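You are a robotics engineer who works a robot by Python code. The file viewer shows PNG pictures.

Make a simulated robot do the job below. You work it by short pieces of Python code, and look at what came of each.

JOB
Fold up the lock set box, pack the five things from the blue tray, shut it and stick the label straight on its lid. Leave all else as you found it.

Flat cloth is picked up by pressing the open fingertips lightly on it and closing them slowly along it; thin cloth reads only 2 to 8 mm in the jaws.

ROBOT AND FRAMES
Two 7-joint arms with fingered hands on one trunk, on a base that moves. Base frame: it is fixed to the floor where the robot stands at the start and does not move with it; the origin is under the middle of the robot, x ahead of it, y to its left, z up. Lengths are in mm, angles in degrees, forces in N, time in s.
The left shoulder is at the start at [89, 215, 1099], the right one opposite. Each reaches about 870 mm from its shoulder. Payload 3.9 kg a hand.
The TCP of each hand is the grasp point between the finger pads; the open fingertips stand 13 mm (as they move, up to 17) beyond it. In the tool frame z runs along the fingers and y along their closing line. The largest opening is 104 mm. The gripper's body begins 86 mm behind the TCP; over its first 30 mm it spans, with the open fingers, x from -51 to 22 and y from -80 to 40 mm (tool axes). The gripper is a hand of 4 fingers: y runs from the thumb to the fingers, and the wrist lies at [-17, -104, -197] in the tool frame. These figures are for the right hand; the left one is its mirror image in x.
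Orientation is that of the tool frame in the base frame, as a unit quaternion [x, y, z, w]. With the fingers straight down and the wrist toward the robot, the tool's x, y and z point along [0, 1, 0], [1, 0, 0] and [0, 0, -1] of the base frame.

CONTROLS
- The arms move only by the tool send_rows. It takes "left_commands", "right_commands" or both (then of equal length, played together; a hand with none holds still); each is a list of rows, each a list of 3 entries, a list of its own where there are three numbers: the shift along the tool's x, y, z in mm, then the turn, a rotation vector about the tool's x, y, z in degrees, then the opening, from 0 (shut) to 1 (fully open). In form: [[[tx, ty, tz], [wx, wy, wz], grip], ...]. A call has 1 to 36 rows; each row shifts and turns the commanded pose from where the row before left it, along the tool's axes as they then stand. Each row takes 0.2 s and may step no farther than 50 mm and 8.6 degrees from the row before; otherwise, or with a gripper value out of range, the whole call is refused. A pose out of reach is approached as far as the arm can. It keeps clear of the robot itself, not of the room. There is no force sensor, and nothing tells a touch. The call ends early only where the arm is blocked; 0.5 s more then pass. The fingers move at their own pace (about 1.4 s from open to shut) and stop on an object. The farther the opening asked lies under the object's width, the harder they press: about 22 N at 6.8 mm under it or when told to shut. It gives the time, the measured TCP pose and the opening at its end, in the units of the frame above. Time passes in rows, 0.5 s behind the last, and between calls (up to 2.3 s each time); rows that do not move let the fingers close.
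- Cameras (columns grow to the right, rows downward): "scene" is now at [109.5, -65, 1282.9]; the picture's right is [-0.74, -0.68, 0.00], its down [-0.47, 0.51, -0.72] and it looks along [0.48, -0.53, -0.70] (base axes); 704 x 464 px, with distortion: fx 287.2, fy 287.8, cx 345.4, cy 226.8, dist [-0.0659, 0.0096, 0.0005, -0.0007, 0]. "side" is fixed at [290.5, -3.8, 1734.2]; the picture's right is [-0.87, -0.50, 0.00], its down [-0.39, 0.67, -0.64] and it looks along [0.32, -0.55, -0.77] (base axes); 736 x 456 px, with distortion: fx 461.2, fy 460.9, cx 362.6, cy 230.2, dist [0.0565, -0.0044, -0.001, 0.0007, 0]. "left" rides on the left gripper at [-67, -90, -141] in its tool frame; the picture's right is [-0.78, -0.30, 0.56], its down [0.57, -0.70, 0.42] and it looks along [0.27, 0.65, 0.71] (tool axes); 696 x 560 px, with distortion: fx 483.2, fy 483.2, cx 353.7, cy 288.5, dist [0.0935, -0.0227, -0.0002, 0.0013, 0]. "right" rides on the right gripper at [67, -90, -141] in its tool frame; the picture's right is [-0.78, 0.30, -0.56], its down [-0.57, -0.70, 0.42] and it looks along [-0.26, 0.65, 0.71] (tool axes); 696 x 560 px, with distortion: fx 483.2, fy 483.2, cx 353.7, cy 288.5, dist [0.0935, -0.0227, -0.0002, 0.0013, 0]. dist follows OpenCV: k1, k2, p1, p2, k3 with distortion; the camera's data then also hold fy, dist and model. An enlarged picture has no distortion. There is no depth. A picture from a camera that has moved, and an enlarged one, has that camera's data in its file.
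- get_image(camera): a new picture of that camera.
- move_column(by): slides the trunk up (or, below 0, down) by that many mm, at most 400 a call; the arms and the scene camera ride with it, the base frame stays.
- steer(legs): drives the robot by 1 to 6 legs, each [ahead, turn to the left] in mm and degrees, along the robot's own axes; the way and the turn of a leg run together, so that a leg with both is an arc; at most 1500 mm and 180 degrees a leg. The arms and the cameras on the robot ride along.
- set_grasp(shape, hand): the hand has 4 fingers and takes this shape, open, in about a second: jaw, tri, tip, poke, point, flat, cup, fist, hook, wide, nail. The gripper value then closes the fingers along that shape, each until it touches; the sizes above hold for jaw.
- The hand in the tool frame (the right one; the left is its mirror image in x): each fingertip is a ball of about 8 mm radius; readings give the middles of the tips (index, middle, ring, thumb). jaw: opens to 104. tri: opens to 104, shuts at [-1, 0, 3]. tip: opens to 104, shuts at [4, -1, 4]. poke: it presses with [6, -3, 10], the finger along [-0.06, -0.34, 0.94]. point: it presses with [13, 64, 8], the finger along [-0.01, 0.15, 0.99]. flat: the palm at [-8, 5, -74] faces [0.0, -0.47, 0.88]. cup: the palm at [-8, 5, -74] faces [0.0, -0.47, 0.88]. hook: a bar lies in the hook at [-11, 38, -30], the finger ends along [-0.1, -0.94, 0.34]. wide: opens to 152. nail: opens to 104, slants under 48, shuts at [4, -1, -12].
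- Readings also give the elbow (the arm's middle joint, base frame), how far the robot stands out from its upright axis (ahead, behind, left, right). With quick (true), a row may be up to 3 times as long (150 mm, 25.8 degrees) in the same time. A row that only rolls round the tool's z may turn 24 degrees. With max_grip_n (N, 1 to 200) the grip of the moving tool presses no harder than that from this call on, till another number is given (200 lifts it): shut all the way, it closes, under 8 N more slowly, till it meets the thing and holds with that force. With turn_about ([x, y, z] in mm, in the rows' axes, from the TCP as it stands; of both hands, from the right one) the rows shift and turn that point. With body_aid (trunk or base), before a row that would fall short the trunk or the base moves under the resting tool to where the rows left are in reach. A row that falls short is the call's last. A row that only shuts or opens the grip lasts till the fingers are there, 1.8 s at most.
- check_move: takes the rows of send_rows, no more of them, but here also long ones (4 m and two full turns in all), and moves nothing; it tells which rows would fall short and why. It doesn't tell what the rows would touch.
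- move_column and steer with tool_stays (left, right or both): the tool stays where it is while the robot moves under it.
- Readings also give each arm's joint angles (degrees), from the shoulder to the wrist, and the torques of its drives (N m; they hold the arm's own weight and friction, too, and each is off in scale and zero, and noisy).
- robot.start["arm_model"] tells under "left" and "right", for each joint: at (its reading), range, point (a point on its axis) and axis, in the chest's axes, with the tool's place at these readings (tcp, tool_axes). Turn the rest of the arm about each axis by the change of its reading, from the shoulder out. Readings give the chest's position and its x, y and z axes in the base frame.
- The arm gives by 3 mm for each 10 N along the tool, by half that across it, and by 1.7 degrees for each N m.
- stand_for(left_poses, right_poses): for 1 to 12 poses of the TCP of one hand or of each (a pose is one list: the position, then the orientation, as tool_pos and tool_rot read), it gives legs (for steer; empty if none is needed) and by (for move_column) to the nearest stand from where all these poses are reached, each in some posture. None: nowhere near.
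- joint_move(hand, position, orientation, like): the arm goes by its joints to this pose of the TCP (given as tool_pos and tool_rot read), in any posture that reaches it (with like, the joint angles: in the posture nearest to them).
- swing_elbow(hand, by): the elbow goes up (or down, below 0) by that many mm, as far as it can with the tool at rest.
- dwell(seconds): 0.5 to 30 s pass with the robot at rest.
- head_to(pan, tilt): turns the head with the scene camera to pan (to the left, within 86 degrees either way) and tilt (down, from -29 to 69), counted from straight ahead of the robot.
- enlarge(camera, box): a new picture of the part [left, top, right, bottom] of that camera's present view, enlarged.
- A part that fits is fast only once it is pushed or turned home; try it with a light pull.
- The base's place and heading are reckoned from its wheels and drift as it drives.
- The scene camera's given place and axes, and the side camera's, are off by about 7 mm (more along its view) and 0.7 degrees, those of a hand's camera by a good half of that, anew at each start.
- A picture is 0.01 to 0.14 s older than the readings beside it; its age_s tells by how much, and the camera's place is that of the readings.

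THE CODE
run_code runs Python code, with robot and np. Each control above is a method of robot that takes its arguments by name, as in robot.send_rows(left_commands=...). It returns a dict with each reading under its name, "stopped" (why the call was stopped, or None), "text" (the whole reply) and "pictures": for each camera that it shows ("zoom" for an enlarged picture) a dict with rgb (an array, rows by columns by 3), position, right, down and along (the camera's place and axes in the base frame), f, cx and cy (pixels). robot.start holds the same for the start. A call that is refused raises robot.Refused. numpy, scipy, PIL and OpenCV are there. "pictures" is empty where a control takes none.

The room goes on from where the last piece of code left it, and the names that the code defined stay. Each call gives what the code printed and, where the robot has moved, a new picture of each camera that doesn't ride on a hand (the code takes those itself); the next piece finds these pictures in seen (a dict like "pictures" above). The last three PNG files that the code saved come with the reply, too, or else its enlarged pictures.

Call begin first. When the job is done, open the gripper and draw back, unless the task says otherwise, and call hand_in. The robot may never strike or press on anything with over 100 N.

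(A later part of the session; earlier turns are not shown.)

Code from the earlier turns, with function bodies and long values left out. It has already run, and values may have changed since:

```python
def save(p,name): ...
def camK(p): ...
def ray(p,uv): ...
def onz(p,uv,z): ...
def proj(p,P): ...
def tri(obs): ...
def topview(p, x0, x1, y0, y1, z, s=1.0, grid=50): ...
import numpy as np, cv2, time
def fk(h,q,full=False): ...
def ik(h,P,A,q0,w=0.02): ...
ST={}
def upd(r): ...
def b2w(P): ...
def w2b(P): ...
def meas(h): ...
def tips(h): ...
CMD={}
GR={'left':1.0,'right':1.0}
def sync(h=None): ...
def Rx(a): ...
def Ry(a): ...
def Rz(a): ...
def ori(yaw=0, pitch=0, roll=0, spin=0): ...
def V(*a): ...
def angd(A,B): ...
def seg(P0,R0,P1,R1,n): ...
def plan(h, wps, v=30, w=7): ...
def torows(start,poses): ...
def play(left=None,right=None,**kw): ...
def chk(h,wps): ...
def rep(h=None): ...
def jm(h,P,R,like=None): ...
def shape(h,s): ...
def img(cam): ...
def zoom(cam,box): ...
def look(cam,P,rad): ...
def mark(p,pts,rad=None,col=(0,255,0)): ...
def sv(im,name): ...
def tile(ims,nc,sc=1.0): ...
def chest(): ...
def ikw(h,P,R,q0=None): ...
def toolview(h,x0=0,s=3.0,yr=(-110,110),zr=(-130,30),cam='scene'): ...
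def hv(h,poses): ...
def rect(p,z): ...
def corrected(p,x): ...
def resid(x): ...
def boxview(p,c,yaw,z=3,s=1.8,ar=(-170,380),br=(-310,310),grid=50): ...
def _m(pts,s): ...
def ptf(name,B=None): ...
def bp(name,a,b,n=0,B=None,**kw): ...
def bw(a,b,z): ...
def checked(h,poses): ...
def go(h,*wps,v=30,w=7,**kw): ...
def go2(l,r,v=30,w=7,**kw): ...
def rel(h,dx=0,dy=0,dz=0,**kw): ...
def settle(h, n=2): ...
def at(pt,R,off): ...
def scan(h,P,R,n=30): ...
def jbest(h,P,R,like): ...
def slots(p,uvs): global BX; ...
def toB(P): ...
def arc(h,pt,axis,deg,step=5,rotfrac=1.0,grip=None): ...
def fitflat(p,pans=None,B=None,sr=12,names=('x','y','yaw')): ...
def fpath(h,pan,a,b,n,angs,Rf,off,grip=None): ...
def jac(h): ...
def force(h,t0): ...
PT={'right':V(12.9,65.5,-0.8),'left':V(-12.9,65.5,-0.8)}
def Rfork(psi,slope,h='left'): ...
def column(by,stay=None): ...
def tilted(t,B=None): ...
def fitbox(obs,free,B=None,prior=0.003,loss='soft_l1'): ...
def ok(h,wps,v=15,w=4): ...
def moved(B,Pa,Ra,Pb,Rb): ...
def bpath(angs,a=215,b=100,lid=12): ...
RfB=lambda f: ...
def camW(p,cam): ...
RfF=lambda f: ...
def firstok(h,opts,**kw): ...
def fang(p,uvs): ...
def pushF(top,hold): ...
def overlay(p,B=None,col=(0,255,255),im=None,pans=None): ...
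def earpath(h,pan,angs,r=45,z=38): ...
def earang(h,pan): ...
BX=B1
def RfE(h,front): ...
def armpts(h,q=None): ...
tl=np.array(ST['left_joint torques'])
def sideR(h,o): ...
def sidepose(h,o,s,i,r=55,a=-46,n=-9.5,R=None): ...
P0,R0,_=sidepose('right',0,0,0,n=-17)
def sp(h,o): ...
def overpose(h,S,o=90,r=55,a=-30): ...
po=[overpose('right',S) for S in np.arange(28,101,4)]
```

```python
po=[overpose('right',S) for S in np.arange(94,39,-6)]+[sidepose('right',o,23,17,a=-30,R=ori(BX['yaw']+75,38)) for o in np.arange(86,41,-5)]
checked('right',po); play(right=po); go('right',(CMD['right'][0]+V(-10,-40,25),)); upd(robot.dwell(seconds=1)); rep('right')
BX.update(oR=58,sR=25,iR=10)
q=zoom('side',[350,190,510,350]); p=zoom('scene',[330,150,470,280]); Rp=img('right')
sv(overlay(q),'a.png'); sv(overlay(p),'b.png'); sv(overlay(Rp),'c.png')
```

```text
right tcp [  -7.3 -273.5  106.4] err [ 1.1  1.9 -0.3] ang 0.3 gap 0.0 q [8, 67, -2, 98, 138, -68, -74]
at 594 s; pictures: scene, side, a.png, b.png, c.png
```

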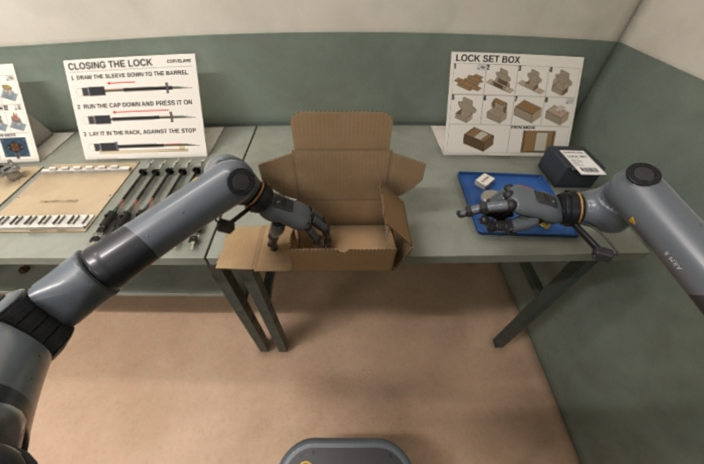

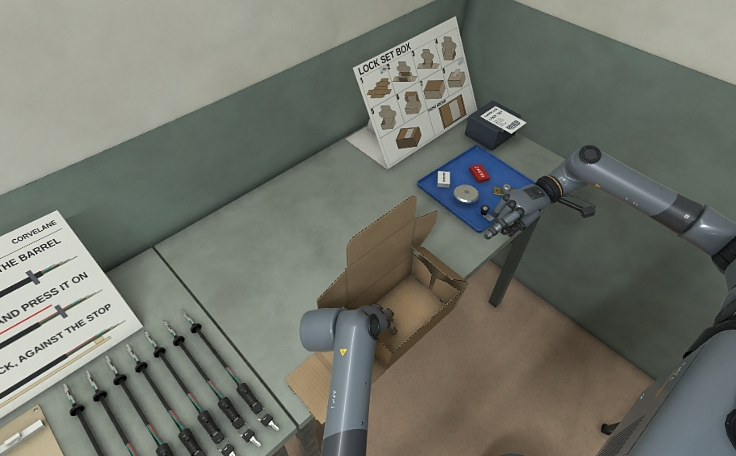

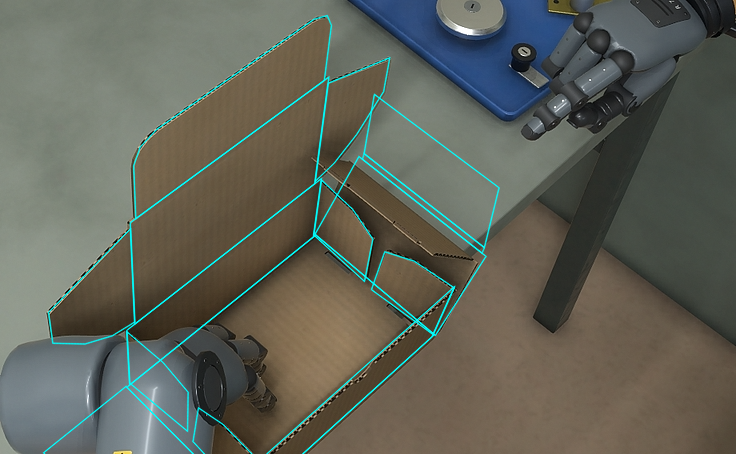

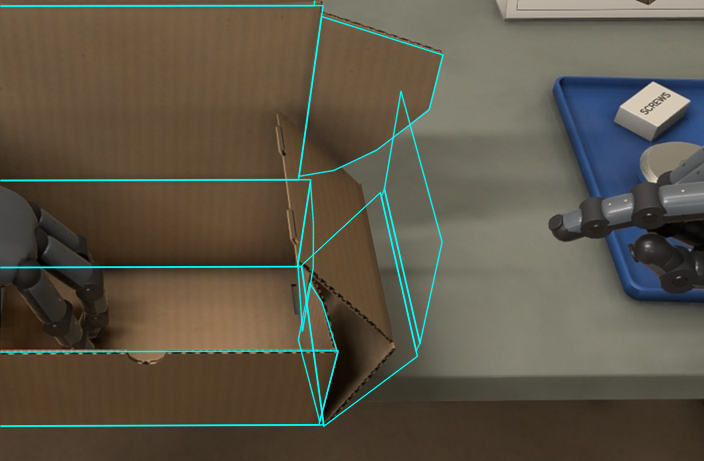

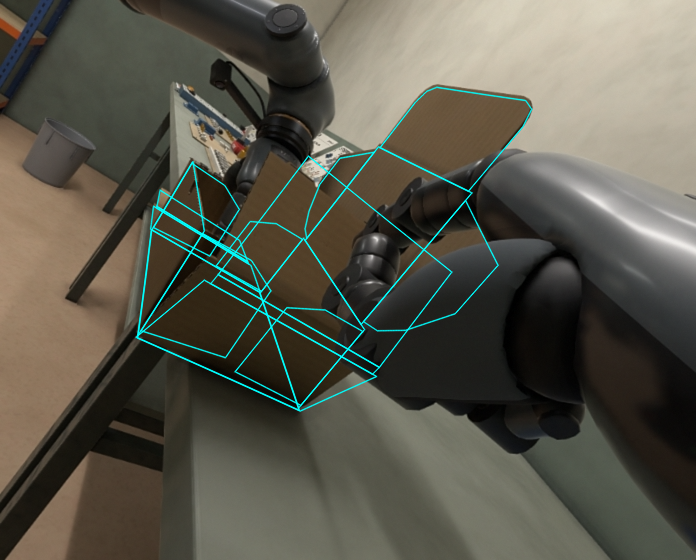

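```python
ob=[(p,(395,347),('oR',-68,-193)),(p,(300,262),('iR',-62,-281)),(p,(277,112),('iR',62,-281)),(p,(361,185),('oR',68,-193)),(q,(435,254),('iR',-62,-281)),(q,(311,156),('iR',62,-281)),(q,(476,260),('oR',-68,-193))]
BX=fitbox(ob,['oR','sR','iR'],prior=0.03)
for k in [('oR',0,-193),('iR',0,-200),('iR',0,-255),('iR',0,-281)]: print(k,toB(bp(*k)))
rel('right',dz=30); shape('right','jaw')
JAW={}
for g in [1.0,0.8,0.6,0.4,0.2,0.1]:
    go('right',(None,None,g)); upd(robot.dwell(seconds=0.5)); JAW[g]=np.array(ST['right_fingertips']); print(g,ST['right_finger_gap'],ST['right_fingertips'])
go('right',(None,None,0.6))
```

```text
{'oR': 68.7, 'sR': 52.5, 'iR': 13.0} res [0.8 1.2 1.4 0.6 1.4 1.4 0.7]
('oR', 0, -193) [  -0.  -139.5   79.8]
('iR', 0, -200) [   0.  -135.9   85.7]
('iR', 0, -255) [ -0.  -97.5 125.2]
('iR', 0, -281) [ -0.  -79.4 143.8]
1.0 103.6 [[11.9, 59.1, 3.2], [-10.7, 59.4, 3.5], [-34.8, 60.2, -0.3], [0.0, -60.6, 0.6]]
0.8 83.4 [[11.7, 49.3, 3.5], [-11.4, 49.9, 3.7], [-33.5, 50.3, 0.2], [-0.1, -50.1, 2.6]]
0.6 63.2 [[10.5, 37.4, 3.9], [-10.7, 39.2, 3.4], [-32.9, 38.9, -0.6], [0.4, -39.3, 2.7]]
0.4 40.0 [[9.4, 29.0, 4.2], [-11.3, 29.3, 3.7], [-31.4, 28.9, -0.6], [0.4, -28.3, 3.4]]
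0.2 19.9 [[8.1, 18.4, 4.3], [-9.8, 17.6, 4.1], [-30.7, 19.0, 0.4], [-0.4, -18.8, 2.3]]
0.1 10.7 [[7.4, 12.6, 3.6], [-10.6, 13.3, 3.7], [-30.7, 13.3, 0.1], [-0.9, -13.6, 2.5]]
at 613 s; pictures: scene, side
```

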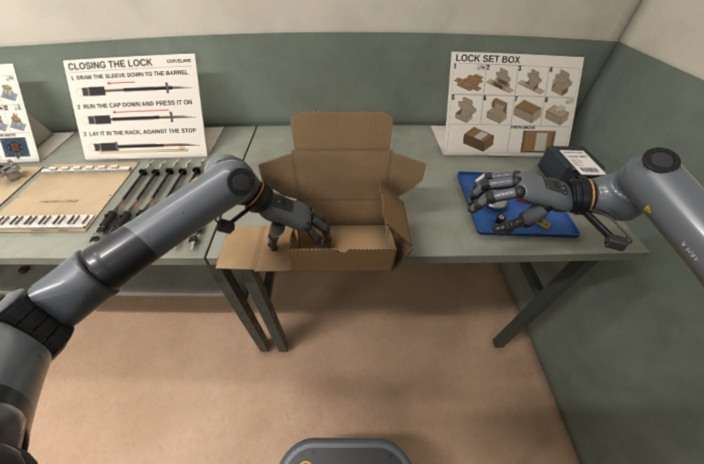

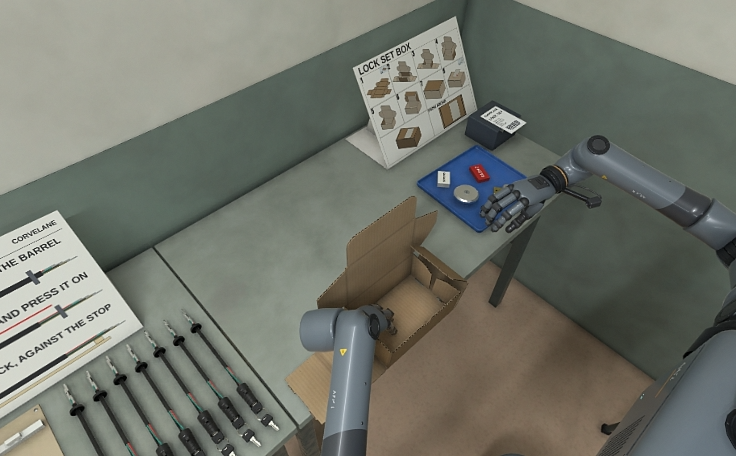

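```python
def pinchpose(h,Fp,Tp,a=-11,yawoff=0):
    s_=1 if h=='left' else -1
    # Fp,Tp: (|b|,z) of finger and thumb tip centres
    d=np.array(Fp,float)-np.array(Tp,float); L=np.hypot(*d); pitch=np.degrees(np.arctan2(d[1],-d[0]))
    R=ori(BX['yaw']-s_*(90+yawoff),pitch); mid=(np.array(Fp)+np.array(Tp))/2
    return (bw(a,s_*mid[0],mid[1])-R@V(0,0,3.5),R,float(np.clip((L-16)/104,0,1)))
def Fpt(o,s,i,r=52,n=-9.5):
    P=toB(bp('iL',0,200+r,n,B=dict(BX,oL=o,sL=s,iL=i))); return np.array([P[1],P[2]])
def Tfrom(Fp,L,pitch): return Fp+L*V(np.cos(np.radians(pitch)),-np.sin(np.radians(pitch)))
def rollpath(h,o0,s0,i0):
    out=[]
    for u in np.linspace(0,1,9)[1:]:
        Fp=Fpt(o0+(90-o0)*u,s0+(62-s0)*u,i0+(26-i0)*u); out.append(pinchpose(h,Fp,Tfrom(Fp,78,34-10*u)))
    return out
def roll2(h,Ss):
    out=[]
    for S in Ss:
        u=(S-88)/92; s=min(90,62+(S-88)*0.5); Fp=Fpt(90,s,S-s)
        pitch=24*max(0,1-u*1.35)**1.2; Tb=120.5-2*u
        out.append(pinchpose(h,Fp,(Tb,Fp[1]-(Tb-Fp[0])*np.tan(np.radians(pitch)))))
    return out
def quant(po,g0):
    out=[];g=g0
    for P,R,gg in po:
        if abs(gg-g)>=0.033: g=gg
        out.append((P,R,g))
    return out
Fp=Fpt(BX['oR'],BX['sR'],BX['iR'],n=-20); A0=pinchpose('right',Fp,Tfrom(Fp,78,34)); print(A0[0],A0[2])
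p1=rollpath('right',BX['oR'],BX['sR'],BX['iR']); p2=roll2('right',np.arange(92,141,4))
for P,R,g in (p1+p2)[::3]: print(toB(P),round(g*104),toB(P+R@V(0,-(8+52*g),3)))
go('right',(A0[0]+V(0,-40,25),A0[1]),A0[:2],v=20); settle('right'); print(armpts('right'))
po=quant(p1+p2,GR['right']); checked('right',po)
play(right=po[:8]); rep('right'); print([toB(t) for t in tips('right')])
BX.update(oR=90,sR=62,iR=26); sv(overlay(zoom('scene',[330,150,470,280])),'a.png')
play(right=po[8:]); rep('right'); print([toB(t) for t in tips('right')])
BX.update(oR=90,sR=88,iR=52); sv(overlay(zoom('scene',[330,170,450,280])),'b.png'); sv(overlay(zoom('side',[360,210,500,350])),'c.png')
```

```text
[  21.3 -147.7  118.1] 0.5961538461538461
[ -11.  -133.   109.6] 62 [ -11.  -164.2   85.9]
[ -11.  -111.6  102.8] 62 [ -11.  -144.2   81.2]
[-11.  -93.4  91.8] 62 [ -11.  -127.4   72.5]
[-11.  -86.3  82.4] 59 [ -11.  -120.5   66.3]
[-11.  -86.   74.1] 57 [ -11.  -120.2   61.2]
[-11.  -86.8  65.9] 53 [ -11.  -119.9   56.3]
[-11.  -88.7  58.2] 47 [ -11.  -119.6   51.4]
{'w6': array([  38., -347.,  222.]), 'w5': array([  14., -328.,  275.]), 'elbow': array([-298., -449.,  201.]), 'cam': array([ -45., -304.,  184.])}
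right tcp [ 22.2 -87.5  88.5] err [1.  0.1 1. ] ang 0.4 gap 60.0 q [38, 53, -31, 102, 114, -65, -57]
[array([-19.9, -51.2,  99.9]), array([  0.9, -51. , 100.8]), array([ 22.5, -51.7, 103.8]), array([ -10.2, -123. ,   69.2])]
right tcp [ 22.2 -90.8  54.1] err [ 1.  -0.8  0.7] ang 0.6 gap 39.0 q [47, 54, -44, 104, 99, -67, -44]
[array([-19.6, -62.7,  52.5]), array([  0.5, -61.9,  52.2]), array([ 21.9, -64.6,  56.2]), array([ -10.1, -116.5,   49.3])]
at 625 s; pictures: scene, side, a.png, b.png, c.png
```

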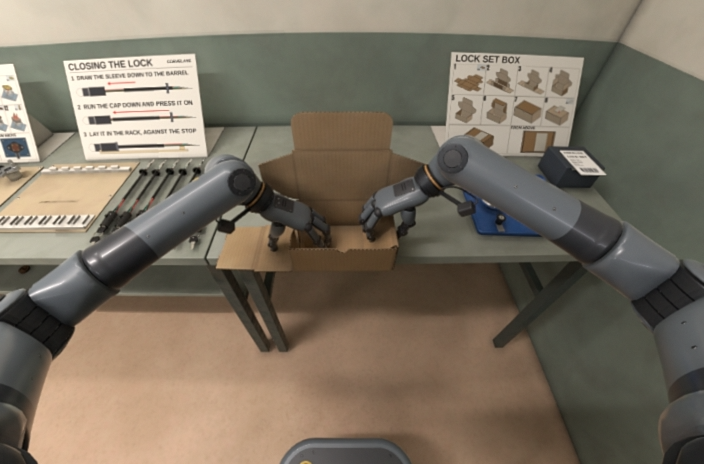

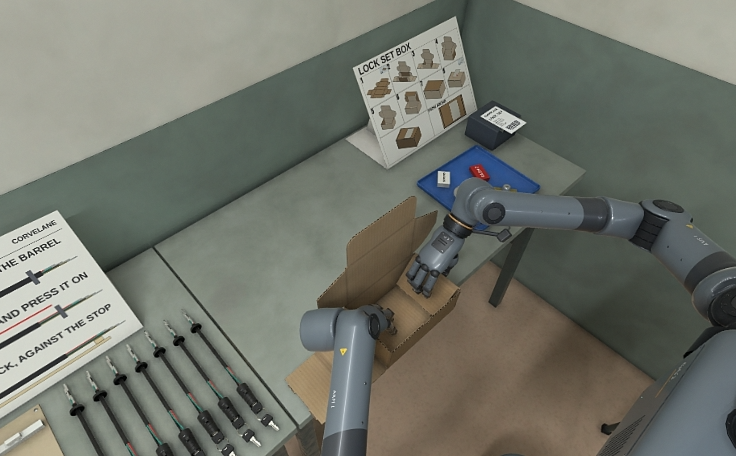

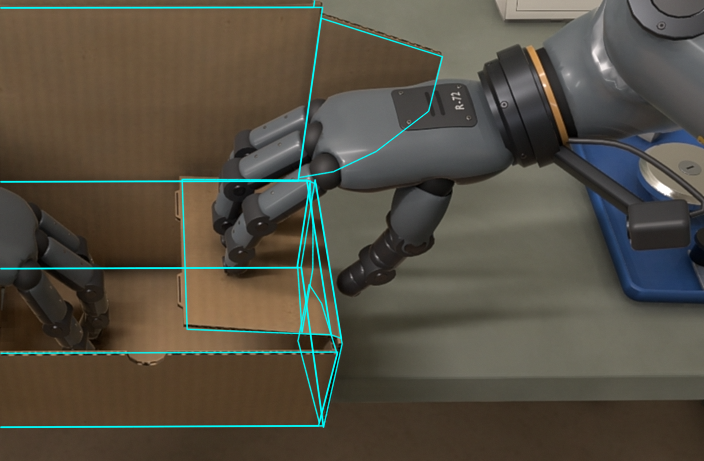

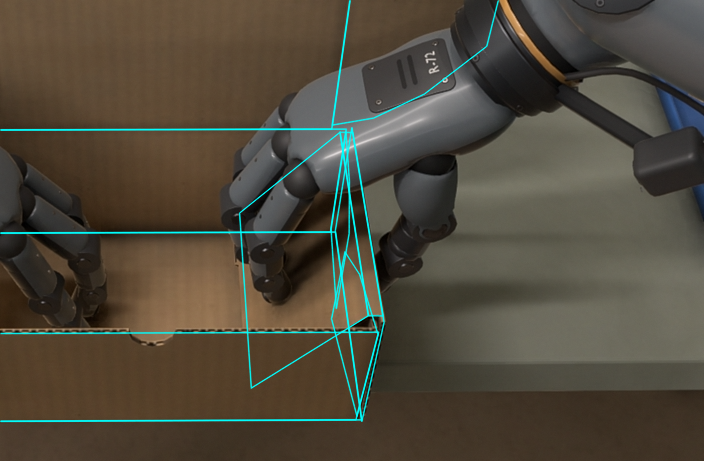

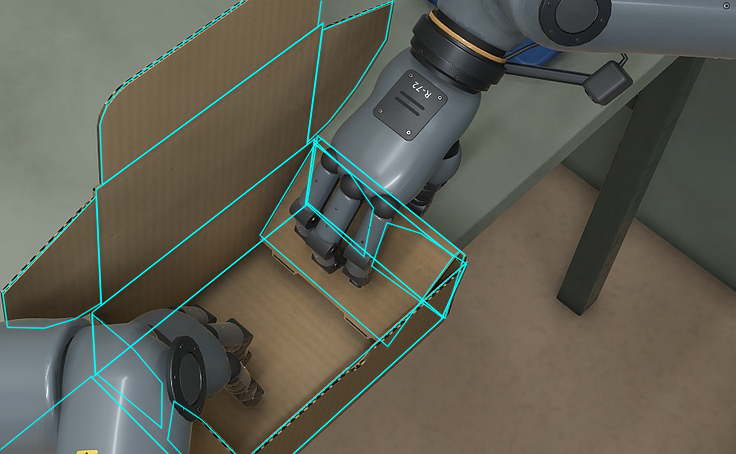

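```python
po=quant(roll2('right',np.arange(144,177,4)),GR['right']); checked('right',po); play(right=po,max_grip_n=22); rep('right'); print([toB(t) for t in tips('right')])
sv(zoom('side',[375,235,475,335]),'a.png')
R=ori(BX['yaw']+90,0)
go('right',(bw(-11,-105.5,36),R,0.0),max_grip_n=22); upd(robot.dwell(seconds=1.5)); rep('right'); print([toB(t) for t in tips('right')])
BX.update(oR=90,sR=90,iR=90); sv(zoom('side',[375,235,475,335]),'b.png'); sv(overlay(zoom('scene',[330,170,450,280])),'c.png')
```

```text
right tcp [  20.9 -102.    40.7] err [-0.3  1.1  2.9] ang 0.5 gap 25.1 q [47, 54, -46, 104, 96, -68, -43]
[array([-20.8, -81.8,  36.6]), array([ -0.5, -80. ,  37.1]), array([ 19.4, -81.5,  40.7]), array([ -12.3, -117.4,   39.1])]
right tcp [  21.3 -100.6   40.9] err [0.1 4.3 4.9] ang 0.9 gap 23.3 q [47, 54, -46, 104, 96, -68, -43]
[array([-20.4, -80.5,  36.8]), array([  0.5, -80.4,  37.6]), array([ 19.7, -80. ,  41. ]), array([ -12.7, -114.2,   40.4])]
at 634 s; pictures: scene, side, a.png, b.png, c.png
```

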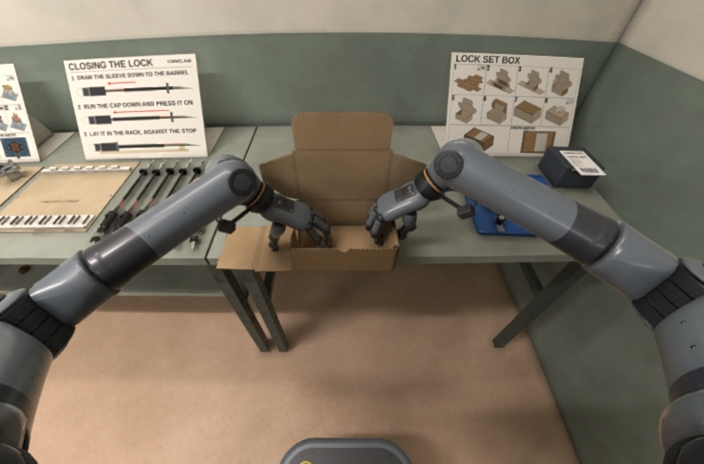

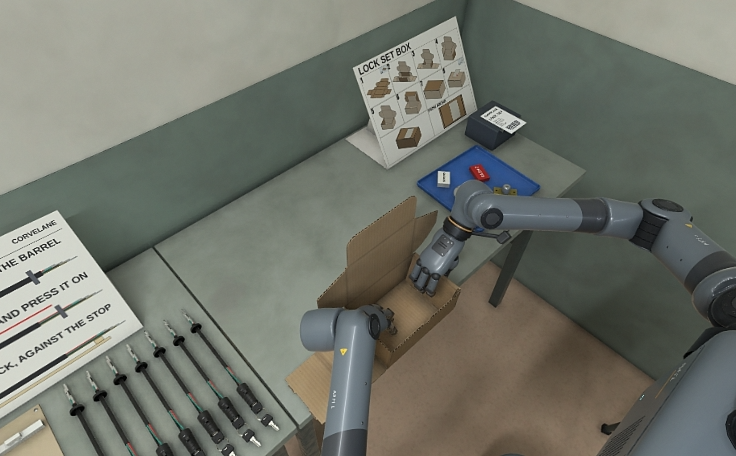

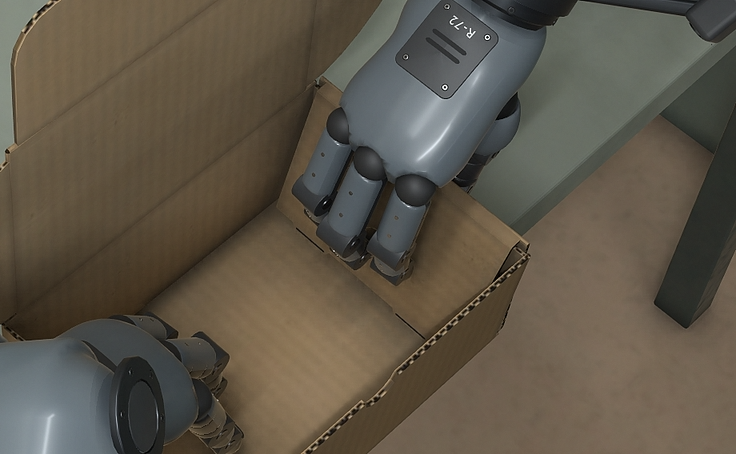

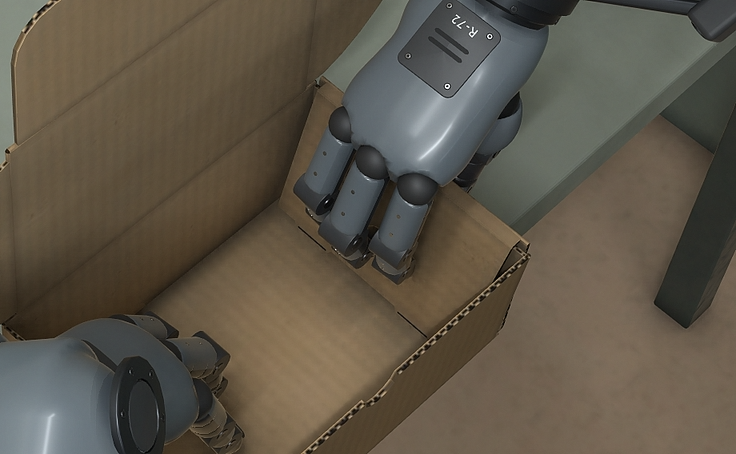

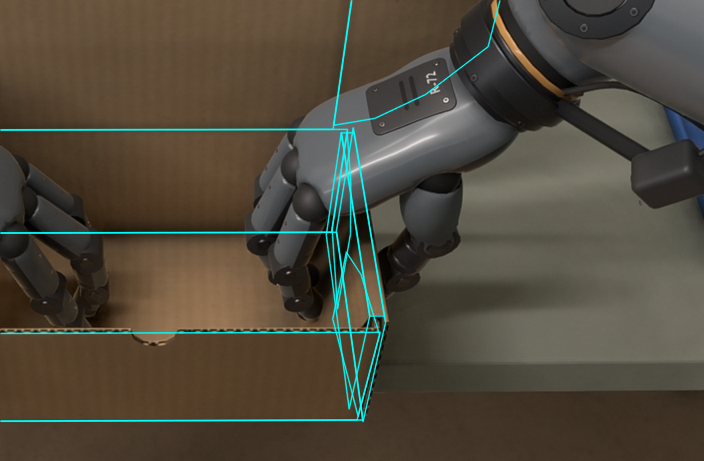

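```python
go('right',(bw(-11,-104.5,42),),v=2); upd(robot.dwell(seconds=0.5)); rep('right'); print([toB(t) for t in tips('right')])
ea=Rz(BX['yaw'])@V(1,0,0); Tt=tips('right')[3]
for k in range(3):
    po=arc('right',Tt,ea,3,step=1.5); play(right=po); upd(robot.dwell(seconds=0.5)); print(ST['right_finger_gap'],[toB(t) for t in tips('right')])
    if ST['right_finger_gap']<13: break
rep(); sv(zoom('side',[375,235,475,335]),'b.png'); sv(overlay(zoom('scene',[330,170,450,280])),'c.png')
```

```text
right tcp [  21.3 -103.4   41.2] err [ 0.1  0.6 -0.8] ang 0.3 gap 18.7 q [47, 54, -46, 104, 96, -68, -43]
[array([-19.5, -88.1,  38.3]), array([  0.3, -86.3,  38. ]), array([ 20.3, -85.8,  41.6]), array([ -11.8, -114.5,   40.4])]
9.0 [array([-18. , -94.8,  38.6]), array([  0.3, -94.6,  40.4]), array([ 21.8, -92.3,  44.7]), array([ -11.5, -114.7,   40.1])]
left tcp [22.2 98.5 12.7] err [ 0.2 -2.1 11.7] ang 2.0 gap 92.9 q [38, 50, -39, 105, 88, -69, -43]
right tcp [  22.2 -105.8   42.4] err [ 1.  -1.8 -0.2] ang 0.5 gap 9.0 q [46, 55, -44, 104, 98, -68, -45]
at 641 s; pictures: scene, side, b.png, c.png
```

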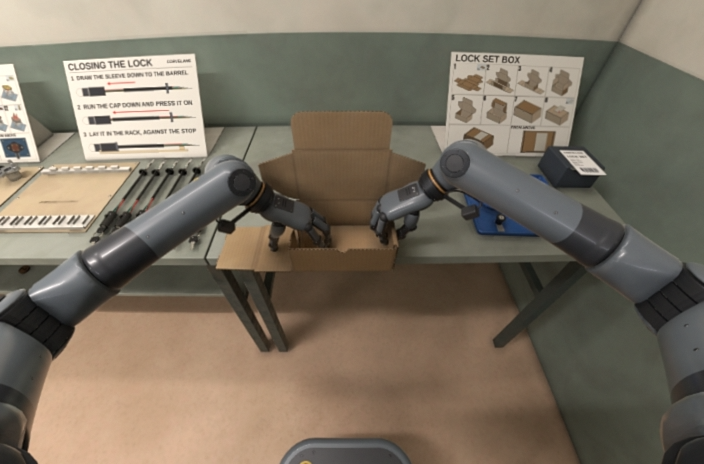

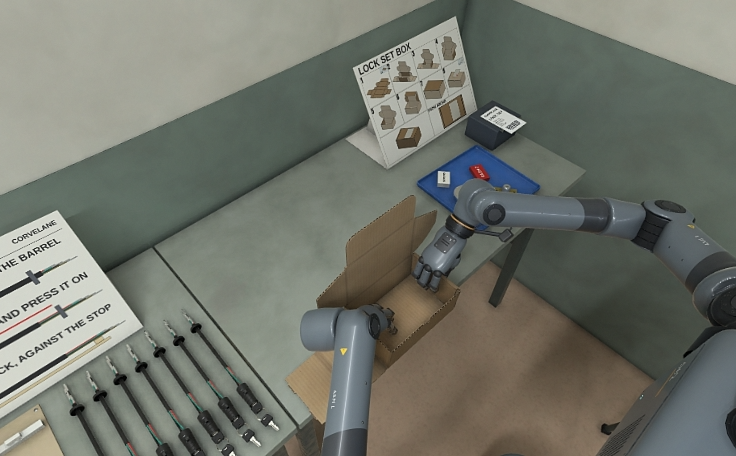

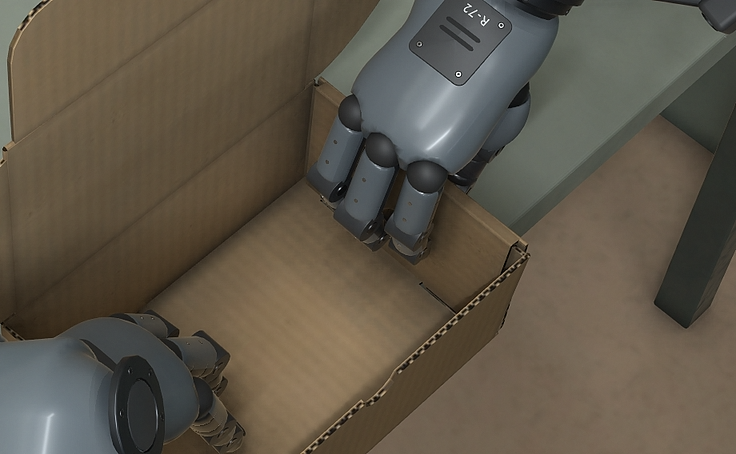

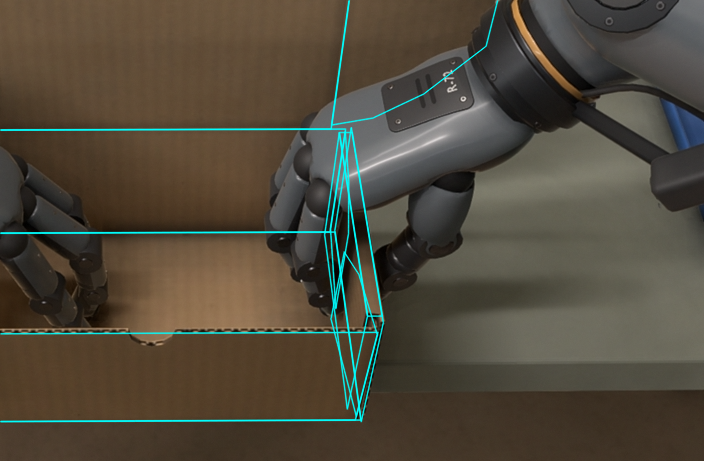

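```python
Tt=tips('right')[3]
play(right=arc('right',Tt,ea,-7,step=1.5)); rel('right',dz=-2.5,v=1.5); upd(robot.dwell(seconds=3)); rep('right'); print([toB(t) for t in tips('right')])
R=ori(BX['yaw']+90,0)
go('right',(None,None,0.15)); go('right',(bw(-11,-105,42),R,0.45),v=5); upd(robot.dwell(seconds=1))
go('right',(bw(-11,-105,115),),v=15); go('right',(bw(-60,-200,130),ori(60,20)),v=25); upd(robot.dwell(seconds=1))
sv(zoom('side',[385,240,470,325]),'b.png'); sv(overlay(zoom('scene',[330,170,450,280])),'c.png'); sv(img('right'),'a.png')
```

```text
right tcp [  20.7 -104.3   41.7] err [-0.5 -0.5  2.9] ang 0.3 gap 8.5 q [49, 54, -48, 105, 93, -70, -40]
[array([-19.9, -94.3,  37.1]), array([ -1.1, -93.5,  38.3]), array([ 19.3, -93.7,  41.5]), array([ -11.3, -114.2,   40.2])]
at 659 s; pictures: scene, side, b.png, c.png, a.png
```

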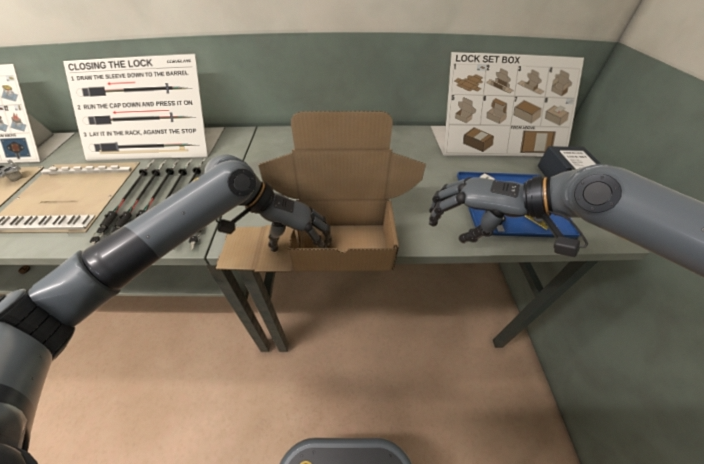

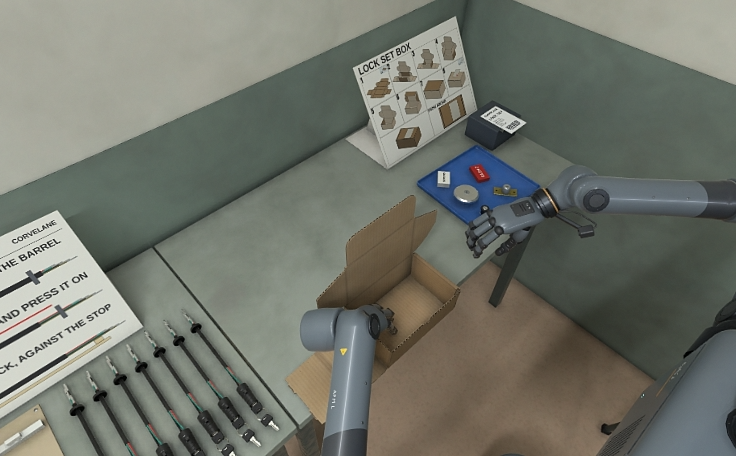

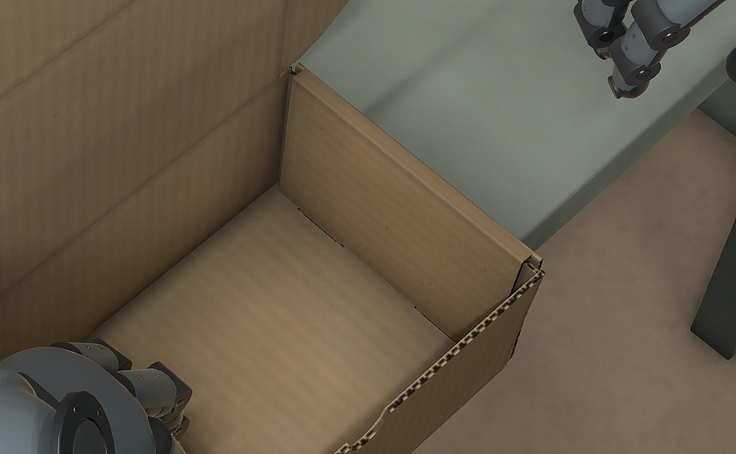

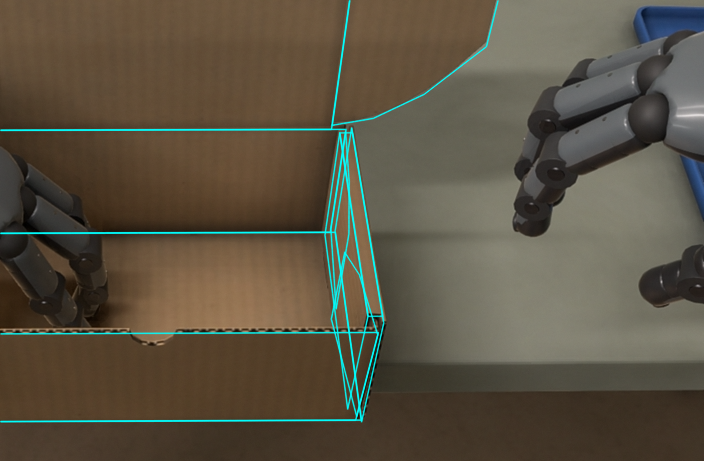

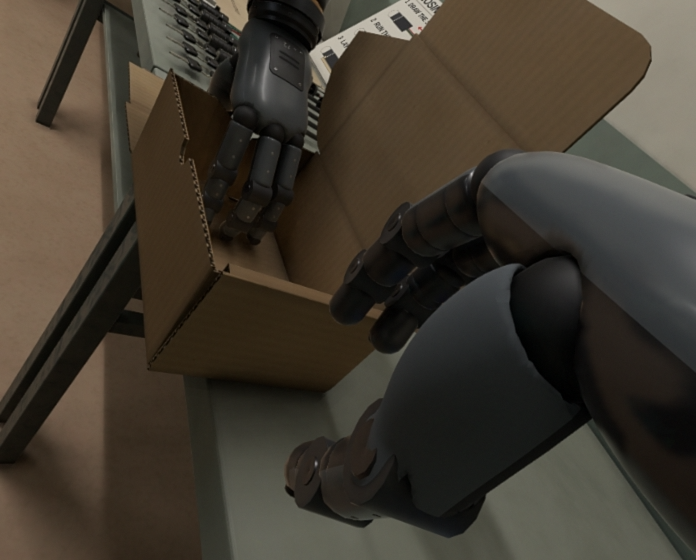

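```python
BX.update(F=87)
go('left',(bw(-10,100,26),),v=6); go('left',(bw(-10,100,120),),v=15)
firstok('left',[[(V(-90,290,130),ori(-55,35))]],v=30); shape('left','point')
R=ori(BX['yaw']+88,0)
go('right',(bw(-10,-97,125),R,1.0),v=25); settle('right')
go('right',(bw(-10,-97,24),),v=12); settle('right'); t0=np.array(ST['right_joint torques'])
go('right',(bw(-10,-97,3),),v=4); rep('right'); print(force('right',t0),[toB(t) for t in tips('right')],armpts('right'))
sv(overlay(zoom('side',[280,230,460,410])),'a.png'); sv(overlay(img('left')),'b.png'); sv(overlay(zoom('scene',[210,160,370,290])),'c.png')
```

```text
option 0
right tcp [ 20.6 -95.4  12.1] err [-1.6  1.   9.1] ang 2.2 gap 93.2 q [45, 54, -48, 104, 93, -63, -43]
[ 3.2  0.5 18. ] [array([-21.9, -36.8,  10.3]), array([  1.3, -37.5,  11. ]), array([ 25.8, -38.1,  13.9]), array([ -13. , -155.9,    9.7])] {'w6': array([  32., -209.,  204.]), 'w5': array([ -12., -175.,  230.]), 'elbow': array([-249., -422.,  218.]), 'cam': array([ -50., -189.,  148.])}
at 679 s; pictures: scene, side, a.png, b.png, c.png
```

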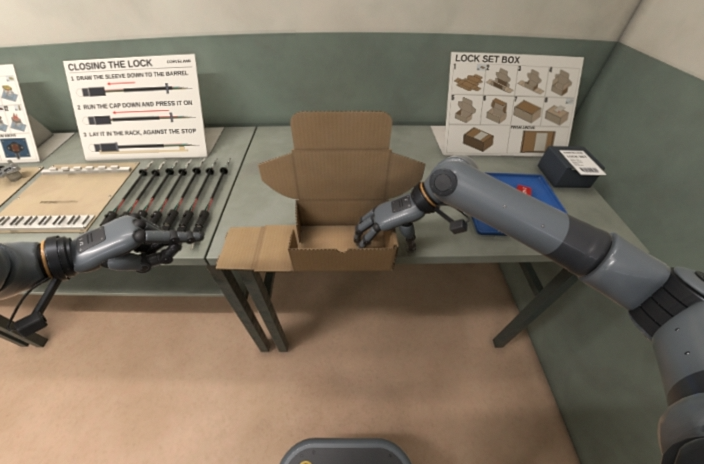

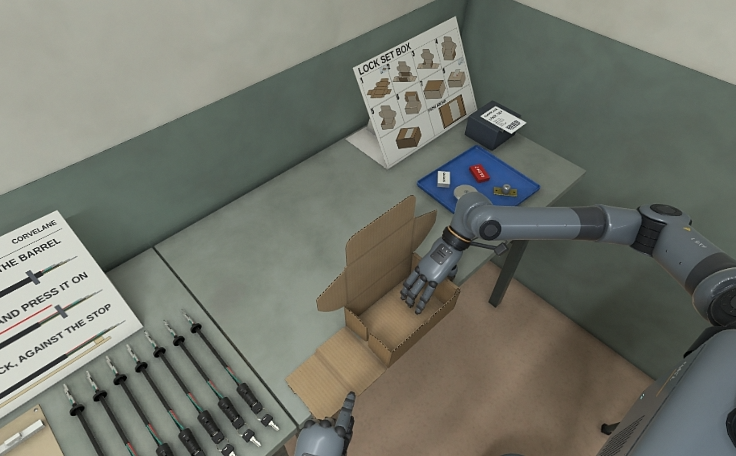

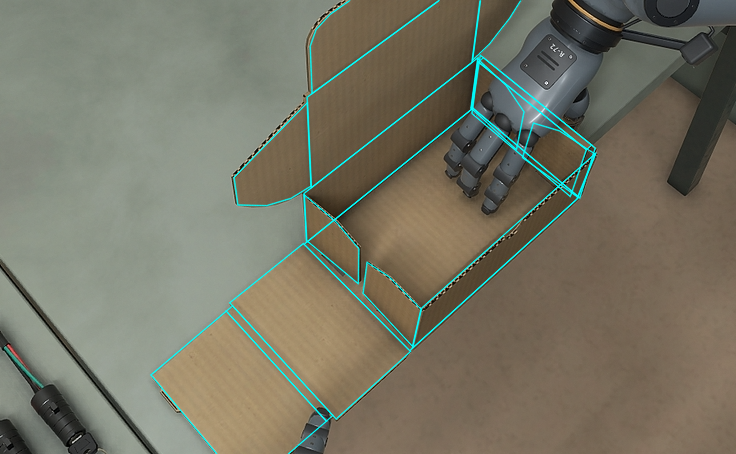

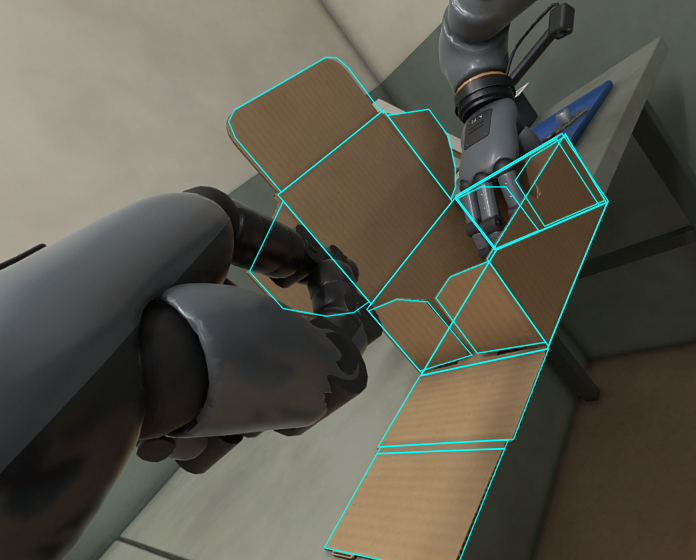

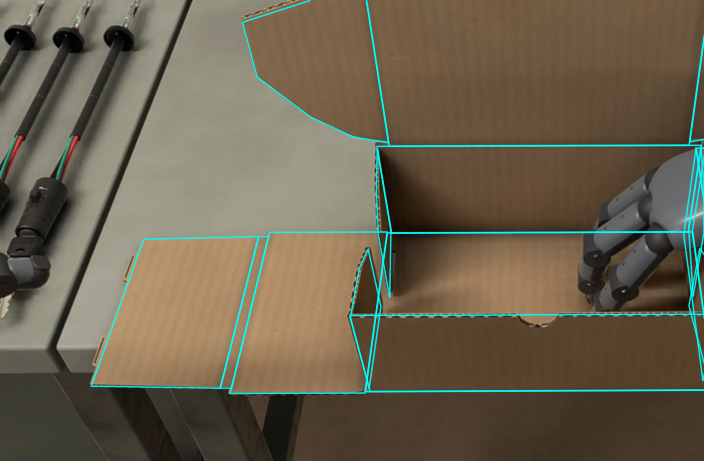

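```python
P0,R0,_=sidepose('left',0,0,0,a=-50,n=-17)
def sp(h,o):
    u=min(o/35,1); return sidepose(h,o,13*u,11*u,a=-50+min(o,56)/4)
print(ok('left',[(P0+V(-60,0,60),R0),(P0+V(-45,0,0),R0),(P0,R0)]+[sp('left',o)[:2] for o in [10,20,40,60,90]]))
go('left',(P0+V(-60,0,60),R0),(P0+V(-45,0,0),R0),v=25); settle('left'); go('left',(P0,R0),v=10); rep('left'); print(tips('left')[0],armpts('left'))
po=[sp('left',o) for o in np.arange(0,51,2.5)]; checked('left',po); play(left=po); rep(); print(toB(tips('left')[0]),armpts('left'))
BX.update(oL=50,sL=13,iL=11); sv(overlay(zoom('scene',[210,140,390,290])),'a.png')
po=[sp('left',o) for o in np.arange(53,90.1,3)]; checked('left',po); play(left=po); rep('left'); print(toB(tips('left')[0]),armpts('left'))
BX.update(oL=89); sv(overlay(zoom('scene',[210,140,390,290])),'b.png')
```

```text
True
left tcp [-39.2 280.  -74.7] err [ 1.9  2.4 -0.5] ang 0.5 gap 0.1 q [-26, 11, 15, 103, 132, -44, -114]
[-16.7 258.3 -22.9] {'w6': array([-243.,  373.,  -78.]), 'w5': array([-244.,  399.,  -23.]), 'elbow': array([-554.,  278.,   55.]), 'cam': array([-220.,  275.,  -91.])}
left tcp [-22.6 228.4  69.2] err [ 1.4  0.2 -0.9] ang 0.3 gap 0.1 q [-21, 49, 9, 122, 129, -34, -76]
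right tcp [ 20.5 -97.   13.4] err [-1.7 -0.6 10.4] ang 2.2 gap 97.2 q [45, 54, -48, 104, 93, -63, -43]
[-36.5 191.7 119.5] {'w6': array([-165.,  397.,  106.]), 'w5': array([-175.,  386.,  166.]), 'elbow': array([-512.,  440.,  143.]), 'cam': array([-188.,  300.,   84.])}
left tcp [ -5.5 148.1 102. ] err [-0.4  0.2 -1.7] ang 0.3 gap 0.1 q [9, 60, -9, 113, 127, -52, -64]
[-37.9  98.4 140.6] {'w6': array([-45., 352., 184.]), 'w5': array([-68., 333., 238.]), 'elbow': array([-379.,  464.,  179.]), 'cam': array([-113.,  284.,  151.])}
at 696 s; pictures: scene, side, a.png, b.png
```

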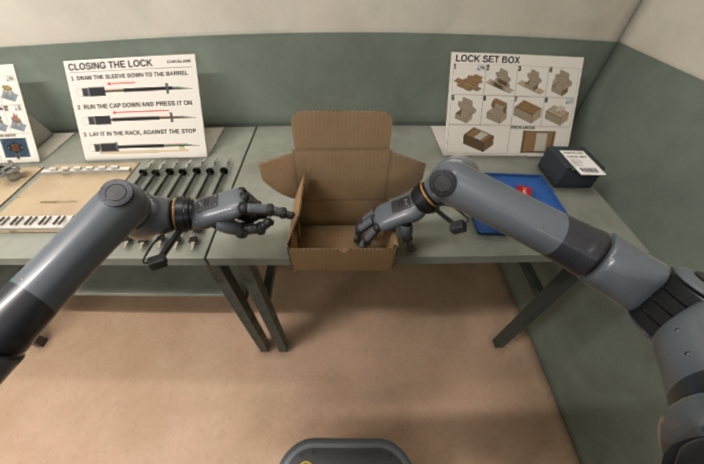

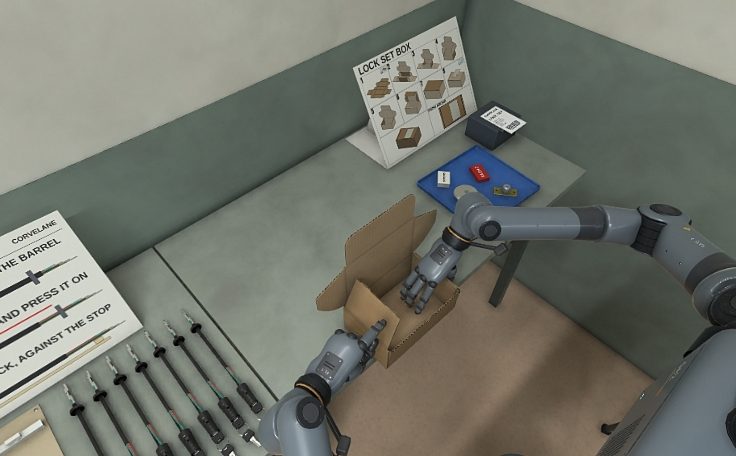

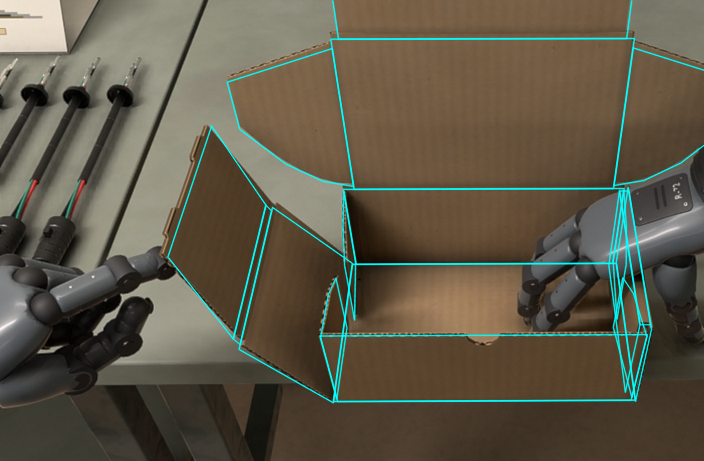

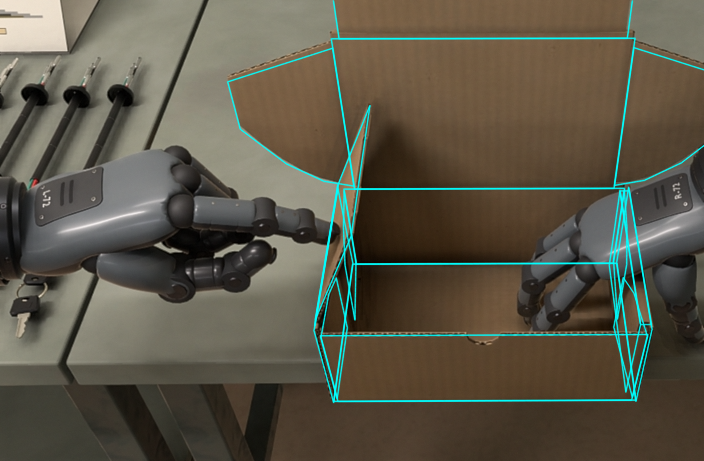

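```python
po=[overpose('left',S) for S in np.arange(28,101,4)]; checked('left',po); play(left=po); rep('left'); print(toB(tips('left')[0]))
upd(robot.dwell(seconds=1.5))
BX.update(oL=90,sL=60,iL=38); sv(overlay(zoom('scene',[250,160,410,290])),'a.png')
po=[overpose('left',S) for S in np.arange(94,39,-6)]+[sidepose('left',o,23,17,a=-30,R=ori(BX['yaw']-75,38)) for o in np.arange(86,59,-5)]
checked('left',po); play(left=po); go('left',(CMD['left'][0]+V(-10,50,40),)); shape('left','jaw'); go('left',(None,None,0.6)); rep('left')
BX.update(oL=68.7,sL=52.5,iL=13)
p=zoom('scene',[230,150,370,280]); sv(overlay(p),'b.png')
```

```text
left tcp [  2.8 114.   81.5] err [-0.6 -0.1 -0.8] ang 0.3 gap 96.1 q [39, 65, -37, 116, 97, -62, -32]
[-31.3  49.4  86.9]
left tcp [-10.8 252.  135.2] err [-1.9 -0.6 -1.6] ang 0.4 gap 63.3 q [5, 67, 3, 104, 136, -67, -68]
at 714 s; pictures: scene, side, a.png, b.png
```

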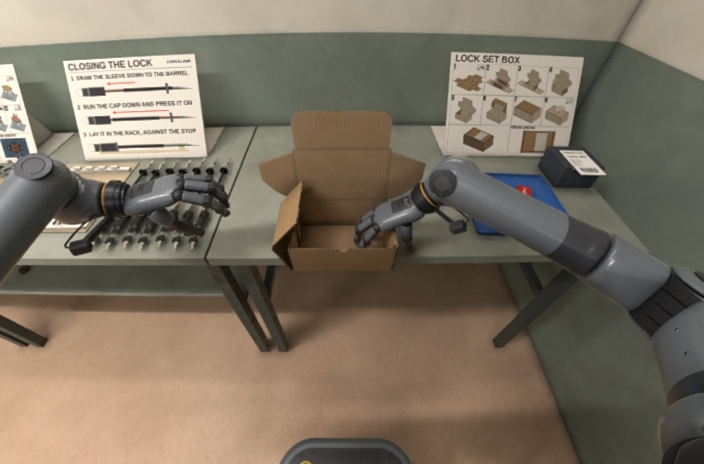

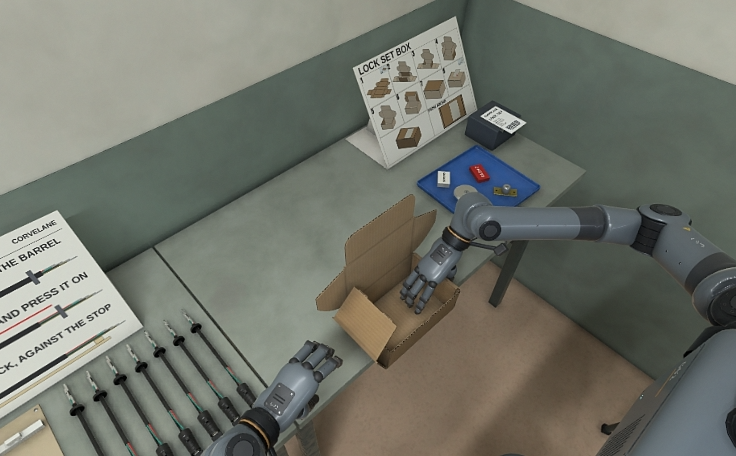

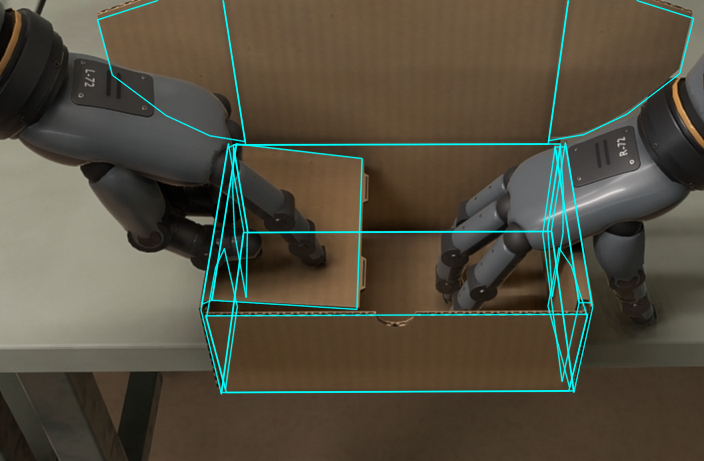

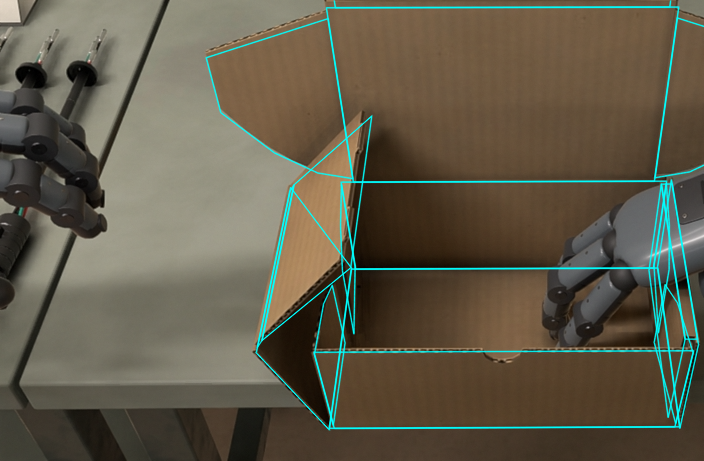

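```python
BX.update(oL=68,sL=50,iL=12)
Fp=Fpt(BX['oL'],BX['sL'],BX['iL'],n=-20); A0=pinchpose('left',Fp,Tfrom(Fp,78,34))
p1=rollpath('left',BX['oL'],BX['sL'],BX['iL']); p2=roll2('left',np.arange(92,165,4))
go('left',(A0[0]+V(0,40,25),A0[1]),A0[:2],v=20); settle('left'); print(armpts('left'))
po=quant(p1+p2,GR['left']); checked('left',po)
play(left=po,max_grip_n=22); rep('left'); print([toB(t) for t in tips('left')])
sv(zoom('scene',[260,180,380,280]),'a.png')
R=ori(BX['yaw']-90,0)
go('left',(bw(-11,103.5,43),R,0.0),max_grip_n=22); upd(robot.dwell(seconds=0.5)); rep('left'); print([toB(t) for t in tips('left')])
ea=Rz(BX['yaw'])@V(1,0,0); Tt=tips('left')[3]
for k in range(3):
    if ST['left_finger_gap']<12: break
    play(left=arc('left',Tt,ea,-3,step=1.5)); upd(robot.dwell(seconds=0.5)); print(k,ST['left_finger_gap'],[toB(t) for t in tips('left')])
BX.update(oL=90,sL=90,iL=90); sv(overlay(zoom('scene',[260,180,380,280])),'b.png'); sv(img('right'),'c.png')
```

```text
{'w6': array([ 36., 351., 222.]), 'w5': array([ 11., 333., 276.]), 'elbow': array([-303.,  442.,  195.]), 'cam': array([-48., 308., 184.])}
left tcp [ 19.1 100.6  43.4] err [-1.9  1.3  1.7] ang 0.2 gap 25.9 q [45, 55, -44, 106, 95, -69, -42]
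[array([-20.9,  81.2,  40. ]), array([-1.5, 80.7, 40.5]), array([18. , 80.8, 43.7]), array([-13. , 117.9,  42.1])]
left tcp [ 19.2 105.   41.5] err [-1.8  0.9 -1.5] ang 0.2 gap 20.5 q [45, 56, -43, 106, 95, -69, -42]
[array([-20.1,  88.9,  38.5]), array([-1.1, 87.3, 39.2]), array([18.1, 88.7, 41.3]), array([-12.4, 119.9,  40.1])]
0 15.3 [array([-21.5,  92.4,  39.7]), array([-3. , 91.4, 39.6]), array([18. , 92. , 43.4]), array([-13.5, 119.6,  39.5])]
1 14.0 [array([-19.8,  94. ,  40.7]), array([-0.7, 92.8, 40.6]), array([19.7, 93.3, 44.3]), array([-11. , 118.4,  39.5])]
2 10.8 [array([-19.4,  97.3,  39.3]), array([-0.7, 94.9, 40. ]), array([18.1, 95.5, 42.4]), array([-11.2, 115.6,  39.6])]
at 733 s; pictures: scene, side, a.png, b.png, c.png
```

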